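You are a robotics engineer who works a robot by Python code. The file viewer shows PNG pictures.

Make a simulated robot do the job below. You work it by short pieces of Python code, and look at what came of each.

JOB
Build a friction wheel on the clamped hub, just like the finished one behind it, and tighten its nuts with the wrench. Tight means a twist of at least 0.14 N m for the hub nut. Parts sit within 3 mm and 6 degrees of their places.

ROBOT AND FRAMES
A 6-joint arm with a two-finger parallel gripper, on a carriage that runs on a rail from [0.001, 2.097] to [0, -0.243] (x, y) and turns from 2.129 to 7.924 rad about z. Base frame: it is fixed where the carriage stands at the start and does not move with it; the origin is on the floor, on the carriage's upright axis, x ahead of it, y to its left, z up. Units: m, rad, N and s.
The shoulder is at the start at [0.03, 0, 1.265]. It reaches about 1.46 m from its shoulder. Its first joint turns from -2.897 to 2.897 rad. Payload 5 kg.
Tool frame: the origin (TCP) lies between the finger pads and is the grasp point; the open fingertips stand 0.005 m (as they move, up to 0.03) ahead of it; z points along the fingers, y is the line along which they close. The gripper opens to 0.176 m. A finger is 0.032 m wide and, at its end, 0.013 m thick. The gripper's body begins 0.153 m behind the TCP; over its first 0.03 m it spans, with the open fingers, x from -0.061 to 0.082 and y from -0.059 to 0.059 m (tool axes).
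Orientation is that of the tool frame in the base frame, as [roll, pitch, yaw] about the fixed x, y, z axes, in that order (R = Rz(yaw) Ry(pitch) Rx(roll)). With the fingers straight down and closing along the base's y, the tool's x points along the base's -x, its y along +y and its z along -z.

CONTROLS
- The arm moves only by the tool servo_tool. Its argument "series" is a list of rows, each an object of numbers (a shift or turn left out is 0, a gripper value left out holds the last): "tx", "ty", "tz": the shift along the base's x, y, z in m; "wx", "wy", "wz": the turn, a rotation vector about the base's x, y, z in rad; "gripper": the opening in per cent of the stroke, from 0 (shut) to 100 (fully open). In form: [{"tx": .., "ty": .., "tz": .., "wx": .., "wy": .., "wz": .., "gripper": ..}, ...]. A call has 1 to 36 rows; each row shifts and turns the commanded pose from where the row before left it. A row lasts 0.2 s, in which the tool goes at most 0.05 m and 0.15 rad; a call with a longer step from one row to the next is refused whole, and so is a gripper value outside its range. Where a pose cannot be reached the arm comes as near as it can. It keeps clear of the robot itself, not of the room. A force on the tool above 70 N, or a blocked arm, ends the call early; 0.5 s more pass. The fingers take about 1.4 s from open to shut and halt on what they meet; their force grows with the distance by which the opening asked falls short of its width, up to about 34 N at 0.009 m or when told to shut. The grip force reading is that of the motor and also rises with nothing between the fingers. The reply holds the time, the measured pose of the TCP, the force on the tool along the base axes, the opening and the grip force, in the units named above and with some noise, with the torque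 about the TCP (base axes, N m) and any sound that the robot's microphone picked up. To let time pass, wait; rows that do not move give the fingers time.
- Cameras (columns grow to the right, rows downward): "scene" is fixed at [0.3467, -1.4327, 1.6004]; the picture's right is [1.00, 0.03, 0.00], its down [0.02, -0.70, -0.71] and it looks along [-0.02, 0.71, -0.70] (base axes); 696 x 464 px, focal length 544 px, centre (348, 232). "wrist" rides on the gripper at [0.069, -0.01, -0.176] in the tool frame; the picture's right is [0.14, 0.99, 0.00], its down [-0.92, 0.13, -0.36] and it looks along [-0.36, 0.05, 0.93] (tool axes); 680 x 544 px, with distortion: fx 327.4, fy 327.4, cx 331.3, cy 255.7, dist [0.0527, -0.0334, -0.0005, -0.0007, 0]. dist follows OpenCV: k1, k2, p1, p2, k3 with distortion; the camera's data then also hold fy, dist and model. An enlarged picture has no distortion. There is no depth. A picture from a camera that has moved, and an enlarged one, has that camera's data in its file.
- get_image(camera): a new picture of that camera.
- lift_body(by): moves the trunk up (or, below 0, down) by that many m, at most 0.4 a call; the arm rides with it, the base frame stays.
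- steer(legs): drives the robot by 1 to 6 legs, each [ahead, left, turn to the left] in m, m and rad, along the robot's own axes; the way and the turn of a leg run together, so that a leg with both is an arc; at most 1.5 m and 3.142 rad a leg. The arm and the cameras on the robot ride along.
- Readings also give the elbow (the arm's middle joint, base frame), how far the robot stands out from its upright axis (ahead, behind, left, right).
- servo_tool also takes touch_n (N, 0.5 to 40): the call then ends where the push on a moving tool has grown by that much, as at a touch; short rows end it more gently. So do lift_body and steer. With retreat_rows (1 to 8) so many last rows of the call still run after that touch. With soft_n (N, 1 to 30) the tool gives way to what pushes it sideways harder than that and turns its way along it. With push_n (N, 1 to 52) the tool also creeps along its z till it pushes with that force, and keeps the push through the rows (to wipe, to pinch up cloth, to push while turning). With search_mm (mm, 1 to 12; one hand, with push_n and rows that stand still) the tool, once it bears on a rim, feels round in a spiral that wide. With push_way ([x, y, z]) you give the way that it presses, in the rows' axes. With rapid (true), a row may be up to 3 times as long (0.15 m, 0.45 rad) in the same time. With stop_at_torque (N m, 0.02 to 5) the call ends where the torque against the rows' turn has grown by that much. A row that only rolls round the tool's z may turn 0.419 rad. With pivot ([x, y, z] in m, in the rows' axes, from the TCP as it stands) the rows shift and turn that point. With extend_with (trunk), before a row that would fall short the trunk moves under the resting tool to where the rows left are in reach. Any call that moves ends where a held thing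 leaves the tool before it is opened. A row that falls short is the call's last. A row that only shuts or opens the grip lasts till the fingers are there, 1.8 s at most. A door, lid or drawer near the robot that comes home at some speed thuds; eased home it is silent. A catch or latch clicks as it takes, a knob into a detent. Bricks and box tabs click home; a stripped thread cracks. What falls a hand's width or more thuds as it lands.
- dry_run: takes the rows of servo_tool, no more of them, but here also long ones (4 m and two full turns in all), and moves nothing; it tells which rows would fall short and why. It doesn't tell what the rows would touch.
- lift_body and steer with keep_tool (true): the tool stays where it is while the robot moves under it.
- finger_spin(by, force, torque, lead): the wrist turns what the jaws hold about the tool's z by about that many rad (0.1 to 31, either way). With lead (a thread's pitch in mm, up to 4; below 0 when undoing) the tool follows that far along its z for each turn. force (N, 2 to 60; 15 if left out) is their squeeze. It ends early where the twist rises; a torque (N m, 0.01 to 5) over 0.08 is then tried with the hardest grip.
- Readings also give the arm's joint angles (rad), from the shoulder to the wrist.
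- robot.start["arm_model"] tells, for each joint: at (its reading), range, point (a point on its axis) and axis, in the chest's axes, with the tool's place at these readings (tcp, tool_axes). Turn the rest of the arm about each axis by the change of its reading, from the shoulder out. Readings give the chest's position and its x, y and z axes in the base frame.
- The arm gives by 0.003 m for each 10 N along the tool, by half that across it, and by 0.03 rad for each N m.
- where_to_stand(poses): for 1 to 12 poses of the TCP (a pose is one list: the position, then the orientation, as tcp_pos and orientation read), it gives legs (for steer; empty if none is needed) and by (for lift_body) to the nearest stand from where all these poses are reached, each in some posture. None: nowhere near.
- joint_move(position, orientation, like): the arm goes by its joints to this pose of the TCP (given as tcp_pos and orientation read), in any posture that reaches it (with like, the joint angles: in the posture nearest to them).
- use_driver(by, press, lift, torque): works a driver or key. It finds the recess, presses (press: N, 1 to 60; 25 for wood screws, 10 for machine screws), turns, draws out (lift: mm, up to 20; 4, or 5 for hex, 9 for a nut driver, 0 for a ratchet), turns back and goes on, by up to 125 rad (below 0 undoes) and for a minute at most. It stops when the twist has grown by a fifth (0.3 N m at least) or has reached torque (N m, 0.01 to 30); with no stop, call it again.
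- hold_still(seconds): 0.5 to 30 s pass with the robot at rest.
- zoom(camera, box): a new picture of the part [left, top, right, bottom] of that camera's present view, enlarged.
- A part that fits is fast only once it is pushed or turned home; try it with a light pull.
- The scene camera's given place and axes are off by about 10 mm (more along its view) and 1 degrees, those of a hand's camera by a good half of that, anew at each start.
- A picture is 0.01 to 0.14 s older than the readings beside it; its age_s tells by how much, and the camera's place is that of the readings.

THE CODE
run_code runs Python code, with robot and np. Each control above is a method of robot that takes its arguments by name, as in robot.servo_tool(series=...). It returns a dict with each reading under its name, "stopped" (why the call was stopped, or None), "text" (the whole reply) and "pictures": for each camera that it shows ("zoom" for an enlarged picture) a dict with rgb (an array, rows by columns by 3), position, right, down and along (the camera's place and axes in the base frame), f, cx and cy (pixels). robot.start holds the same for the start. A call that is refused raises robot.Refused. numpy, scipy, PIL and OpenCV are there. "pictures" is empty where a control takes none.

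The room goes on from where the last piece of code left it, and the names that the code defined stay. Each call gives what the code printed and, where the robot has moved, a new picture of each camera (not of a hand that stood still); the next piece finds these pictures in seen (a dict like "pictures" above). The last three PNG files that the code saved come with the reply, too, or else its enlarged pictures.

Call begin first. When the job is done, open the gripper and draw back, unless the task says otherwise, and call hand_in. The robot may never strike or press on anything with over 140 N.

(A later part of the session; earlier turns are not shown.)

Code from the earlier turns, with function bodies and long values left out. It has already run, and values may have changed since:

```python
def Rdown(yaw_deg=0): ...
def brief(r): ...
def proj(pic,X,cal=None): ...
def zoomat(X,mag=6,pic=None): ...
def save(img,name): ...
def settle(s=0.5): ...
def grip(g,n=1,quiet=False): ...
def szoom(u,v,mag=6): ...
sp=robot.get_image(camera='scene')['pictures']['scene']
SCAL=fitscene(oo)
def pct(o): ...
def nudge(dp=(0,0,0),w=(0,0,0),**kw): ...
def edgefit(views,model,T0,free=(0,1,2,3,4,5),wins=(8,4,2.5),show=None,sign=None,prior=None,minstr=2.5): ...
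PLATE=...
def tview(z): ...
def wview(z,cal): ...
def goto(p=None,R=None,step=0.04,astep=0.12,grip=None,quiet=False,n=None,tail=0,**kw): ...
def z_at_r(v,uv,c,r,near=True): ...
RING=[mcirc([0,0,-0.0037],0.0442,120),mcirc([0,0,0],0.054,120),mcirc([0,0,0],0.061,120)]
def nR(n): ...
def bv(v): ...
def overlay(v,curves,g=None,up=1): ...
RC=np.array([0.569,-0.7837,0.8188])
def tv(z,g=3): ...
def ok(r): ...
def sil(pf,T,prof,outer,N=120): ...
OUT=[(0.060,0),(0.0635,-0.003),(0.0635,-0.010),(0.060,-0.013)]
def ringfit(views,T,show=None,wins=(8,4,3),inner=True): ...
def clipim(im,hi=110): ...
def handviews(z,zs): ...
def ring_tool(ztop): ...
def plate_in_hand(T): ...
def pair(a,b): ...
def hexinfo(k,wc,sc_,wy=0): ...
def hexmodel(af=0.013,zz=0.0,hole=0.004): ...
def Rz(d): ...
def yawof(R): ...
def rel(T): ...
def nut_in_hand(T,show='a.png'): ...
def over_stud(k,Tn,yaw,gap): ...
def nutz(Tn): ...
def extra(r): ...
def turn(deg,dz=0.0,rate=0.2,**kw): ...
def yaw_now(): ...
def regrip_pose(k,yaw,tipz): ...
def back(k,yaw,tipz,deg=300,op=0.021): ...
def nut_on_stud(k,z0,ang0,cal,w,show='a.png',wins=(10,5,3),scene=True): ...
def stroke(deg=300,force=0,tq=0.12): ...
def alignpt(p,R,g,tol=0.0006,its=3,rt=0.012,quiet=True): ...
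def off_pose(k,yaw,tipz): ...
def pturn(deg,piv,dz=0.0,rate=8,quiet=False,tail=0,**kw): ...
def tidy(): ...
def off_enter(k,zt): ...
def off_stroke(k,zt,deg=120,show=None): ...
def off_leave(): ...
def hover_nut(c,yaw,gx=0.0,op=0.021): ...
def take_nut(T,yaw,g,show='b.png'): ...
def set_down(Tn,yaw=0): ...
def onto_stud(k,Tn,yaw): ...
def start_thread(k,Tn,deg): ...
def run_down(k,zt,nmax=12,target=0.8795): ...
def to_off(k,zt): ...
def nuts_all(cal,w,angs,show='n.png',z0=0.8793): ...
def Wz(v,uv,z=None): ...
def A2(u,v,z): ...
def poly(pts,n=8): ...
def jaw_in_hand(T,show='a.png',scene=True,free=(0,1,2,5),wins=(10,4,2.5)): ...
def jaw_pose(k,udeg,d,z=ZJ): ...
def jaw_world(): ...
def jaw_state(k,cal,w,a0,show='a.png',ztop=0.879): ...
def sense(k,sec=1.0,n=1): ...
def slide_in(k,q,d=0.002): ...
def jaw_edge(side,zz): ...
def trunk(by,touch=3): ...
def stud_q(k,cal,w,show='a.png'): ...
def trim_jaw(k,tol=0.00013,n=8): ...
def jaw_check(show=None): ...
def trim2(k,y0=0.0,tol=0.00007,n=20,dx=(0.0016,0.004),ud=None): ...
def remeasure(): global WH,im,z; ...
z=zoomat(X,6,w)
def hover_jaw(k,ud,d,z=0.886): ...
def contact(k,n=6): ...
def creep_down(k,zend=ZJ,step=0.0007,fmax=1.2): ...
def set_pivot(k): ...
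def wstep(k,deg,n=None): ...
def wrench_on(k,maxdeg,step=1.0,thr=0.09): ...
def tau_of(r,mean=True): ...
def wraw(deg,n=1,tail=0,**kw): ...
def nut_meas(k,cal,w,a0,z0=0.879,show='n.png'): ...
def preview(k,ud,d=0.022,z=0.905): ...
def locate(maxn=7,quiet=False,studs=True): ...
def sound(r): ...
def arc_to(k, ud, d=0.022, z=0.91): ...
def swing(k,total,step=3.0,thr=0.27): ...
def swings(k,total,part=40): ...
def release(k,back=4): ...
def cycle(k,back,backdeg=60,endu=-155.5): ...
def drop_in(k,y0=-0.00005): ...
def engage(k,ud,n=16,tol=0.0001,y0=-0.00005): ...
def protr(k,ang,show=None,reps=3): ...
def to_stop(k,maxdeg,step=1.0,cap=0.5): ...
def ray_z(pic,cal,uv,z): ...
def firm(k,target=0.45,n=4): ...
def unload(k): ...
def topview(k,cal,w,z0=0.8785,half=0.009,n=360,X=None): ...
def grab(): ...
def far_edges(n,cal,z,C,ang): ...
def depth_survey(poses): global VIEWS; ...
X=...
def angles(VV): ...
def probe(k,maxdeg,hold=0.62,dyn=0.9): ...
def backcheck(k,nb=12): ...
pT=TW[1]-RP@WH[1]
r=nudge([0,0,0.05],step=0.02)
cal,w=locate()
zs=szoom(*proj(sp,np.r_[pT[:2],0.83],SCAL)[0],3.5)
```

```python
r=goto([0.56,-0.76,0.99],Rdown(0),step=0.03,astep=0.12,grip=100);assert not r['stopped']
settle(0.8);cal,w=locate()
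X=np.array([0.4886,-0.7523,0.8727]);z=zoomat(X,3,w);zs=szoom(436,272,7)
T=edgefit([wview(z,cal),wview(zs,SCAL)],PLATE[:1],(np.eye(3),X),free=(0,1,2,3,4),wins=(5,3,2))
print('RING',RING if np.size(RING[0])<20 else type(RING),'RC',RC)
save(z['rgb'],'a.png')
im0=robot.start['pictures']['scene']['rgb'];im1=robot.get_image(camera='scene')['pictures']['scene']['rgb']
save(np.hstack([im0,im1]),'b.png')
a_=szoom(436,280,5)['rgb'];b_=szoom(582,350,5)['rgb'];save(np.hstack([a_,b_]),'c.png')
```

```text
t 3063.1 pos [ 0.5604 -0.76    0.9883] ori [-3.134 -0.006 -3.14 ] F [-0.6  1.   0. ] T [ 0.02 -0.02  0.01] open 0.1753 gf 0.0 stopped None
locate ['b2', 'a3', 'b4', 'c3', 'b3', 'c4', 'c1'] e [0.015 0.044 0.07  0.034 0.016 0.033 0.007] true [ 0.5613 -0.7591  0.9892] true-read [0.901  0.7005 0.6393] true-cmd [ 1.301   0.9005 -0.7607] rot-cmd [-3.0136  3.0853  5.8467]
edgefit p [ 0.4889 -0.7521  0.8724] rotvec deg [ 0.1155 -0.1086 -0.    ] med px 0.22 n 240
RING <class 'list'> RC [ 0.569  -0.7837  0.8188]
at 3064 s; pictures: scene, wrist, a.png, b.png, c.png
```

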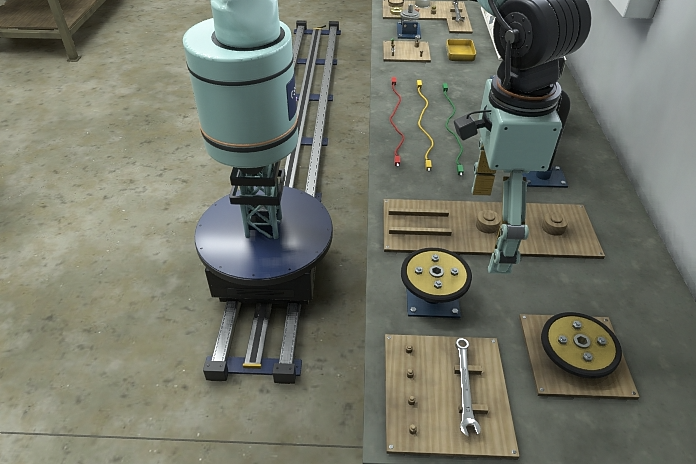

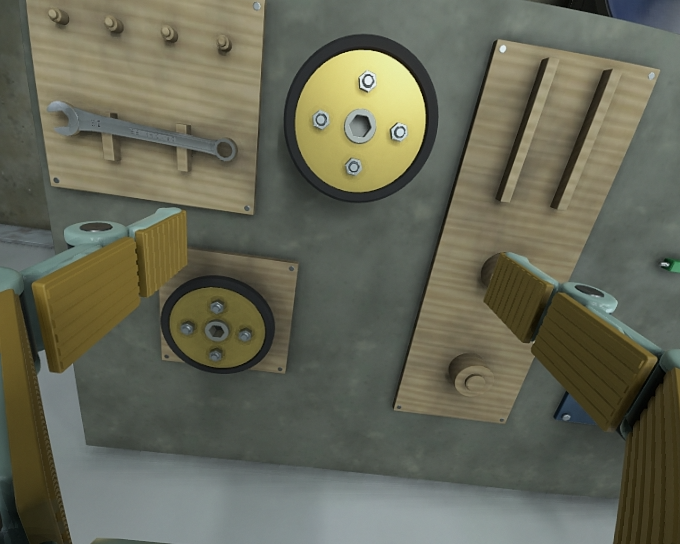

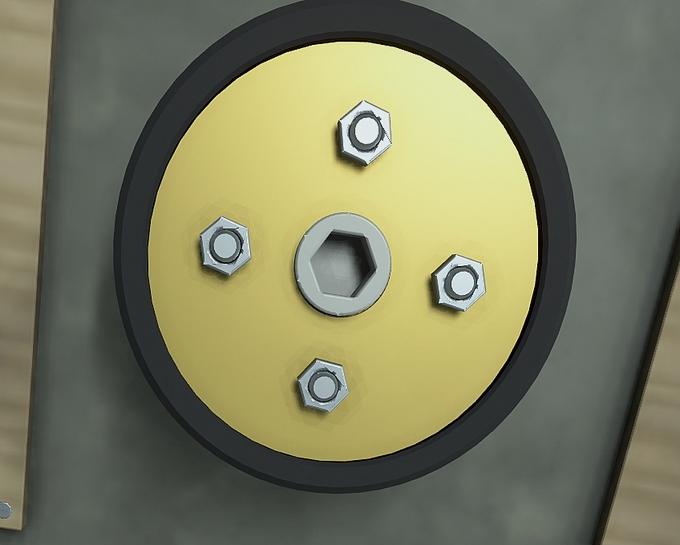

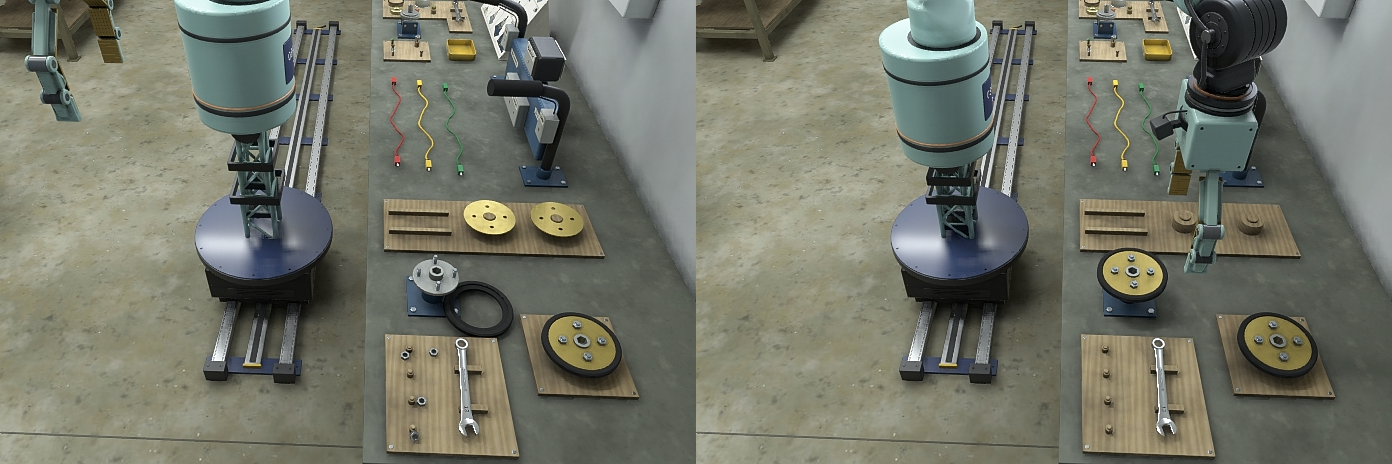

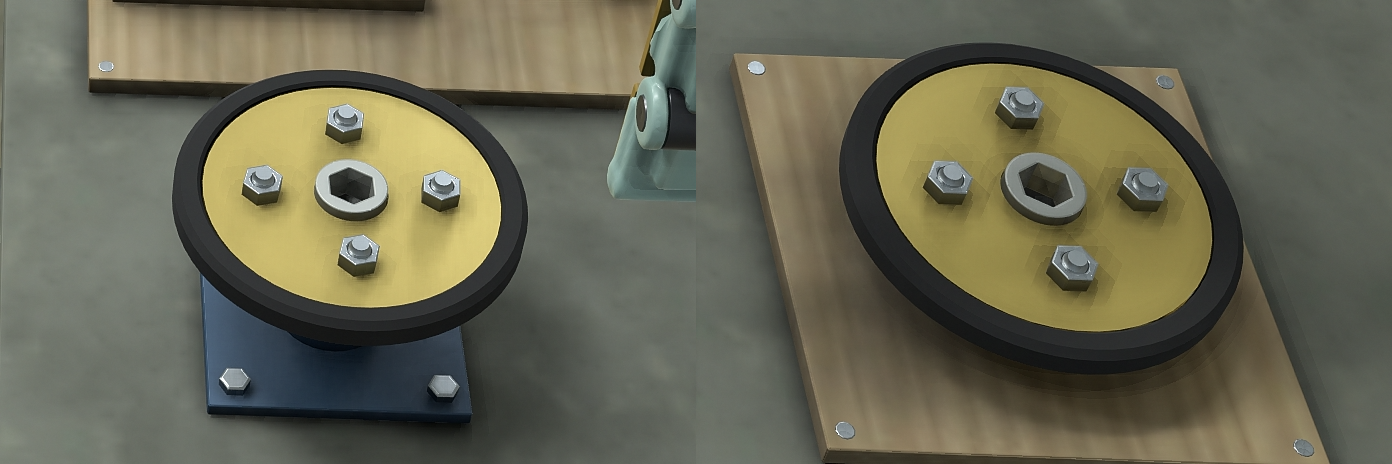

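```python
z=zoomat(X,2.6,w);zs=szoom(436,274,7)
print(OUT if np.size(OUT)<30 else np.shape(OUT))
zc=0.8738-float(np.max(np.array(OUT)[:,1])) if np.ndim(OUT)==2 else 0.868
Tr=ringfit([wview(z,cal),wview(zs,SCAL)],(np.eye(3),np.array([0.4886,-0.7523,zc])),show='a.png',inner=False);print(zc,Tr[1])
r=goto([0.50,-0.72,1.10],step=0.03,grip=100);assert not r['stopped']
r=goto([0.36,-0.66,1.14],step=0.03,grip=100);assert not r['stopped']
r=settle(2.0);print(r['mean force'],r['opening'],sound(r))
```

```text
[(0.06, 0), (0.0635, -0.003), (0.0635, -0.01), (0.06, -0.013)]
edgefit p [ 0.4887 -0.7516  0.8737] rotvec deg [ 0.1505 -0.0856  0.    ] med px 0.41 n 237
edgefit p [ 0.4887 -0.7515  0.8737] rotvec deg [-0.0123 -0.0064  0.    ] med px 0.33 n 236
edgefit p [ 0.4887 -0.7515  0.8737] rotvec deg [-0.0008  0.0007  0.    ] med px 0.24 n 235
normal [-0.0016 -0.0024  1.    ]
0.8738 [ 0.4887 -0.7515  0.8737]
t 3065.4 pos [ 0.5023 -0.7196  1.1   ] ori [-3.137 -0.002 -3.133] F [-0.7  0.1  0.9] T [-0.05 -0.08  0.  ] open 0.1755 gf 0.2 stopped None
t 3067.1 pos [ 0.3612 -0.6591  1.14  ] ori [-3.132  0.005 -3.136] F [0.3 0.3 0. ] T [ 0.01  0.07 -0.02] open 0.1755 gf 0.1 stopped None
[0.02, 0.22, 0.03] 0.1753 []
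at 3069 s; pictures: scene, wrist, a.png
```

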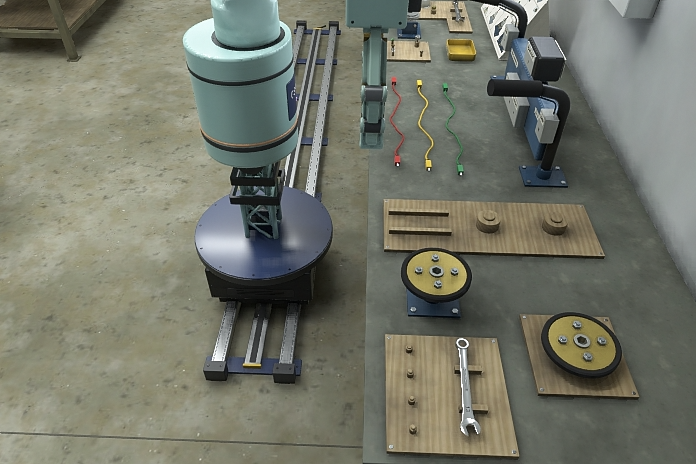

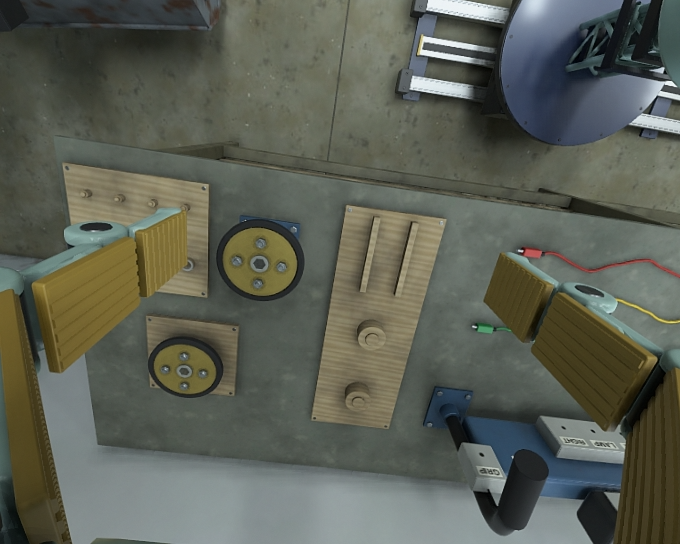

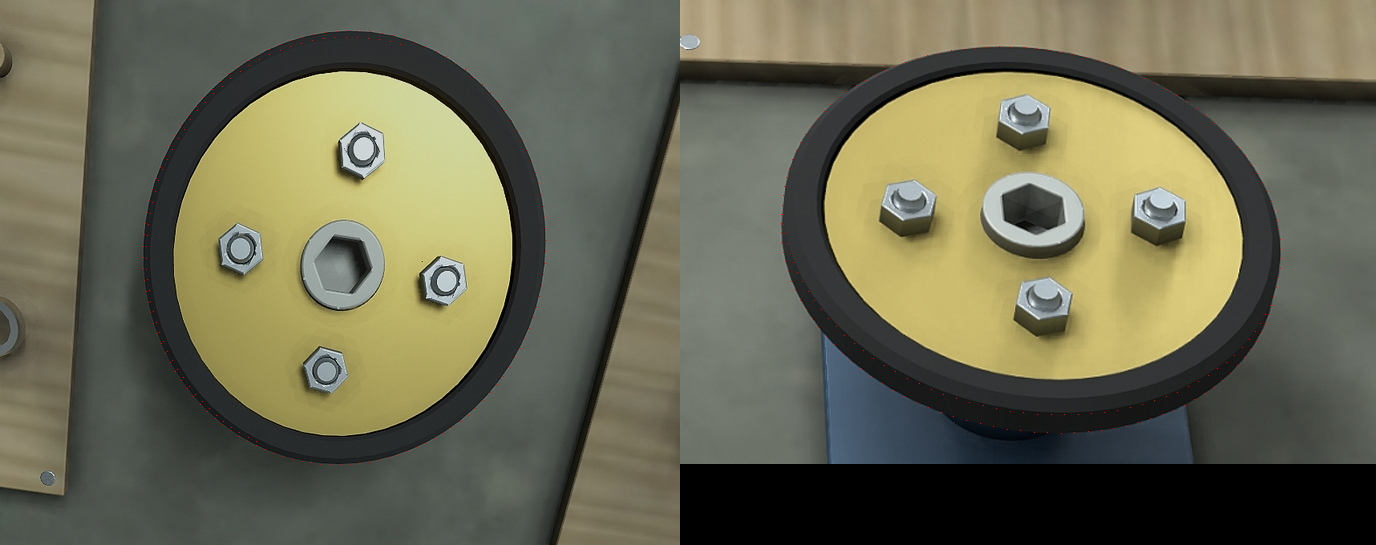

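Request:
hand_in()

```text
Handed in.
```

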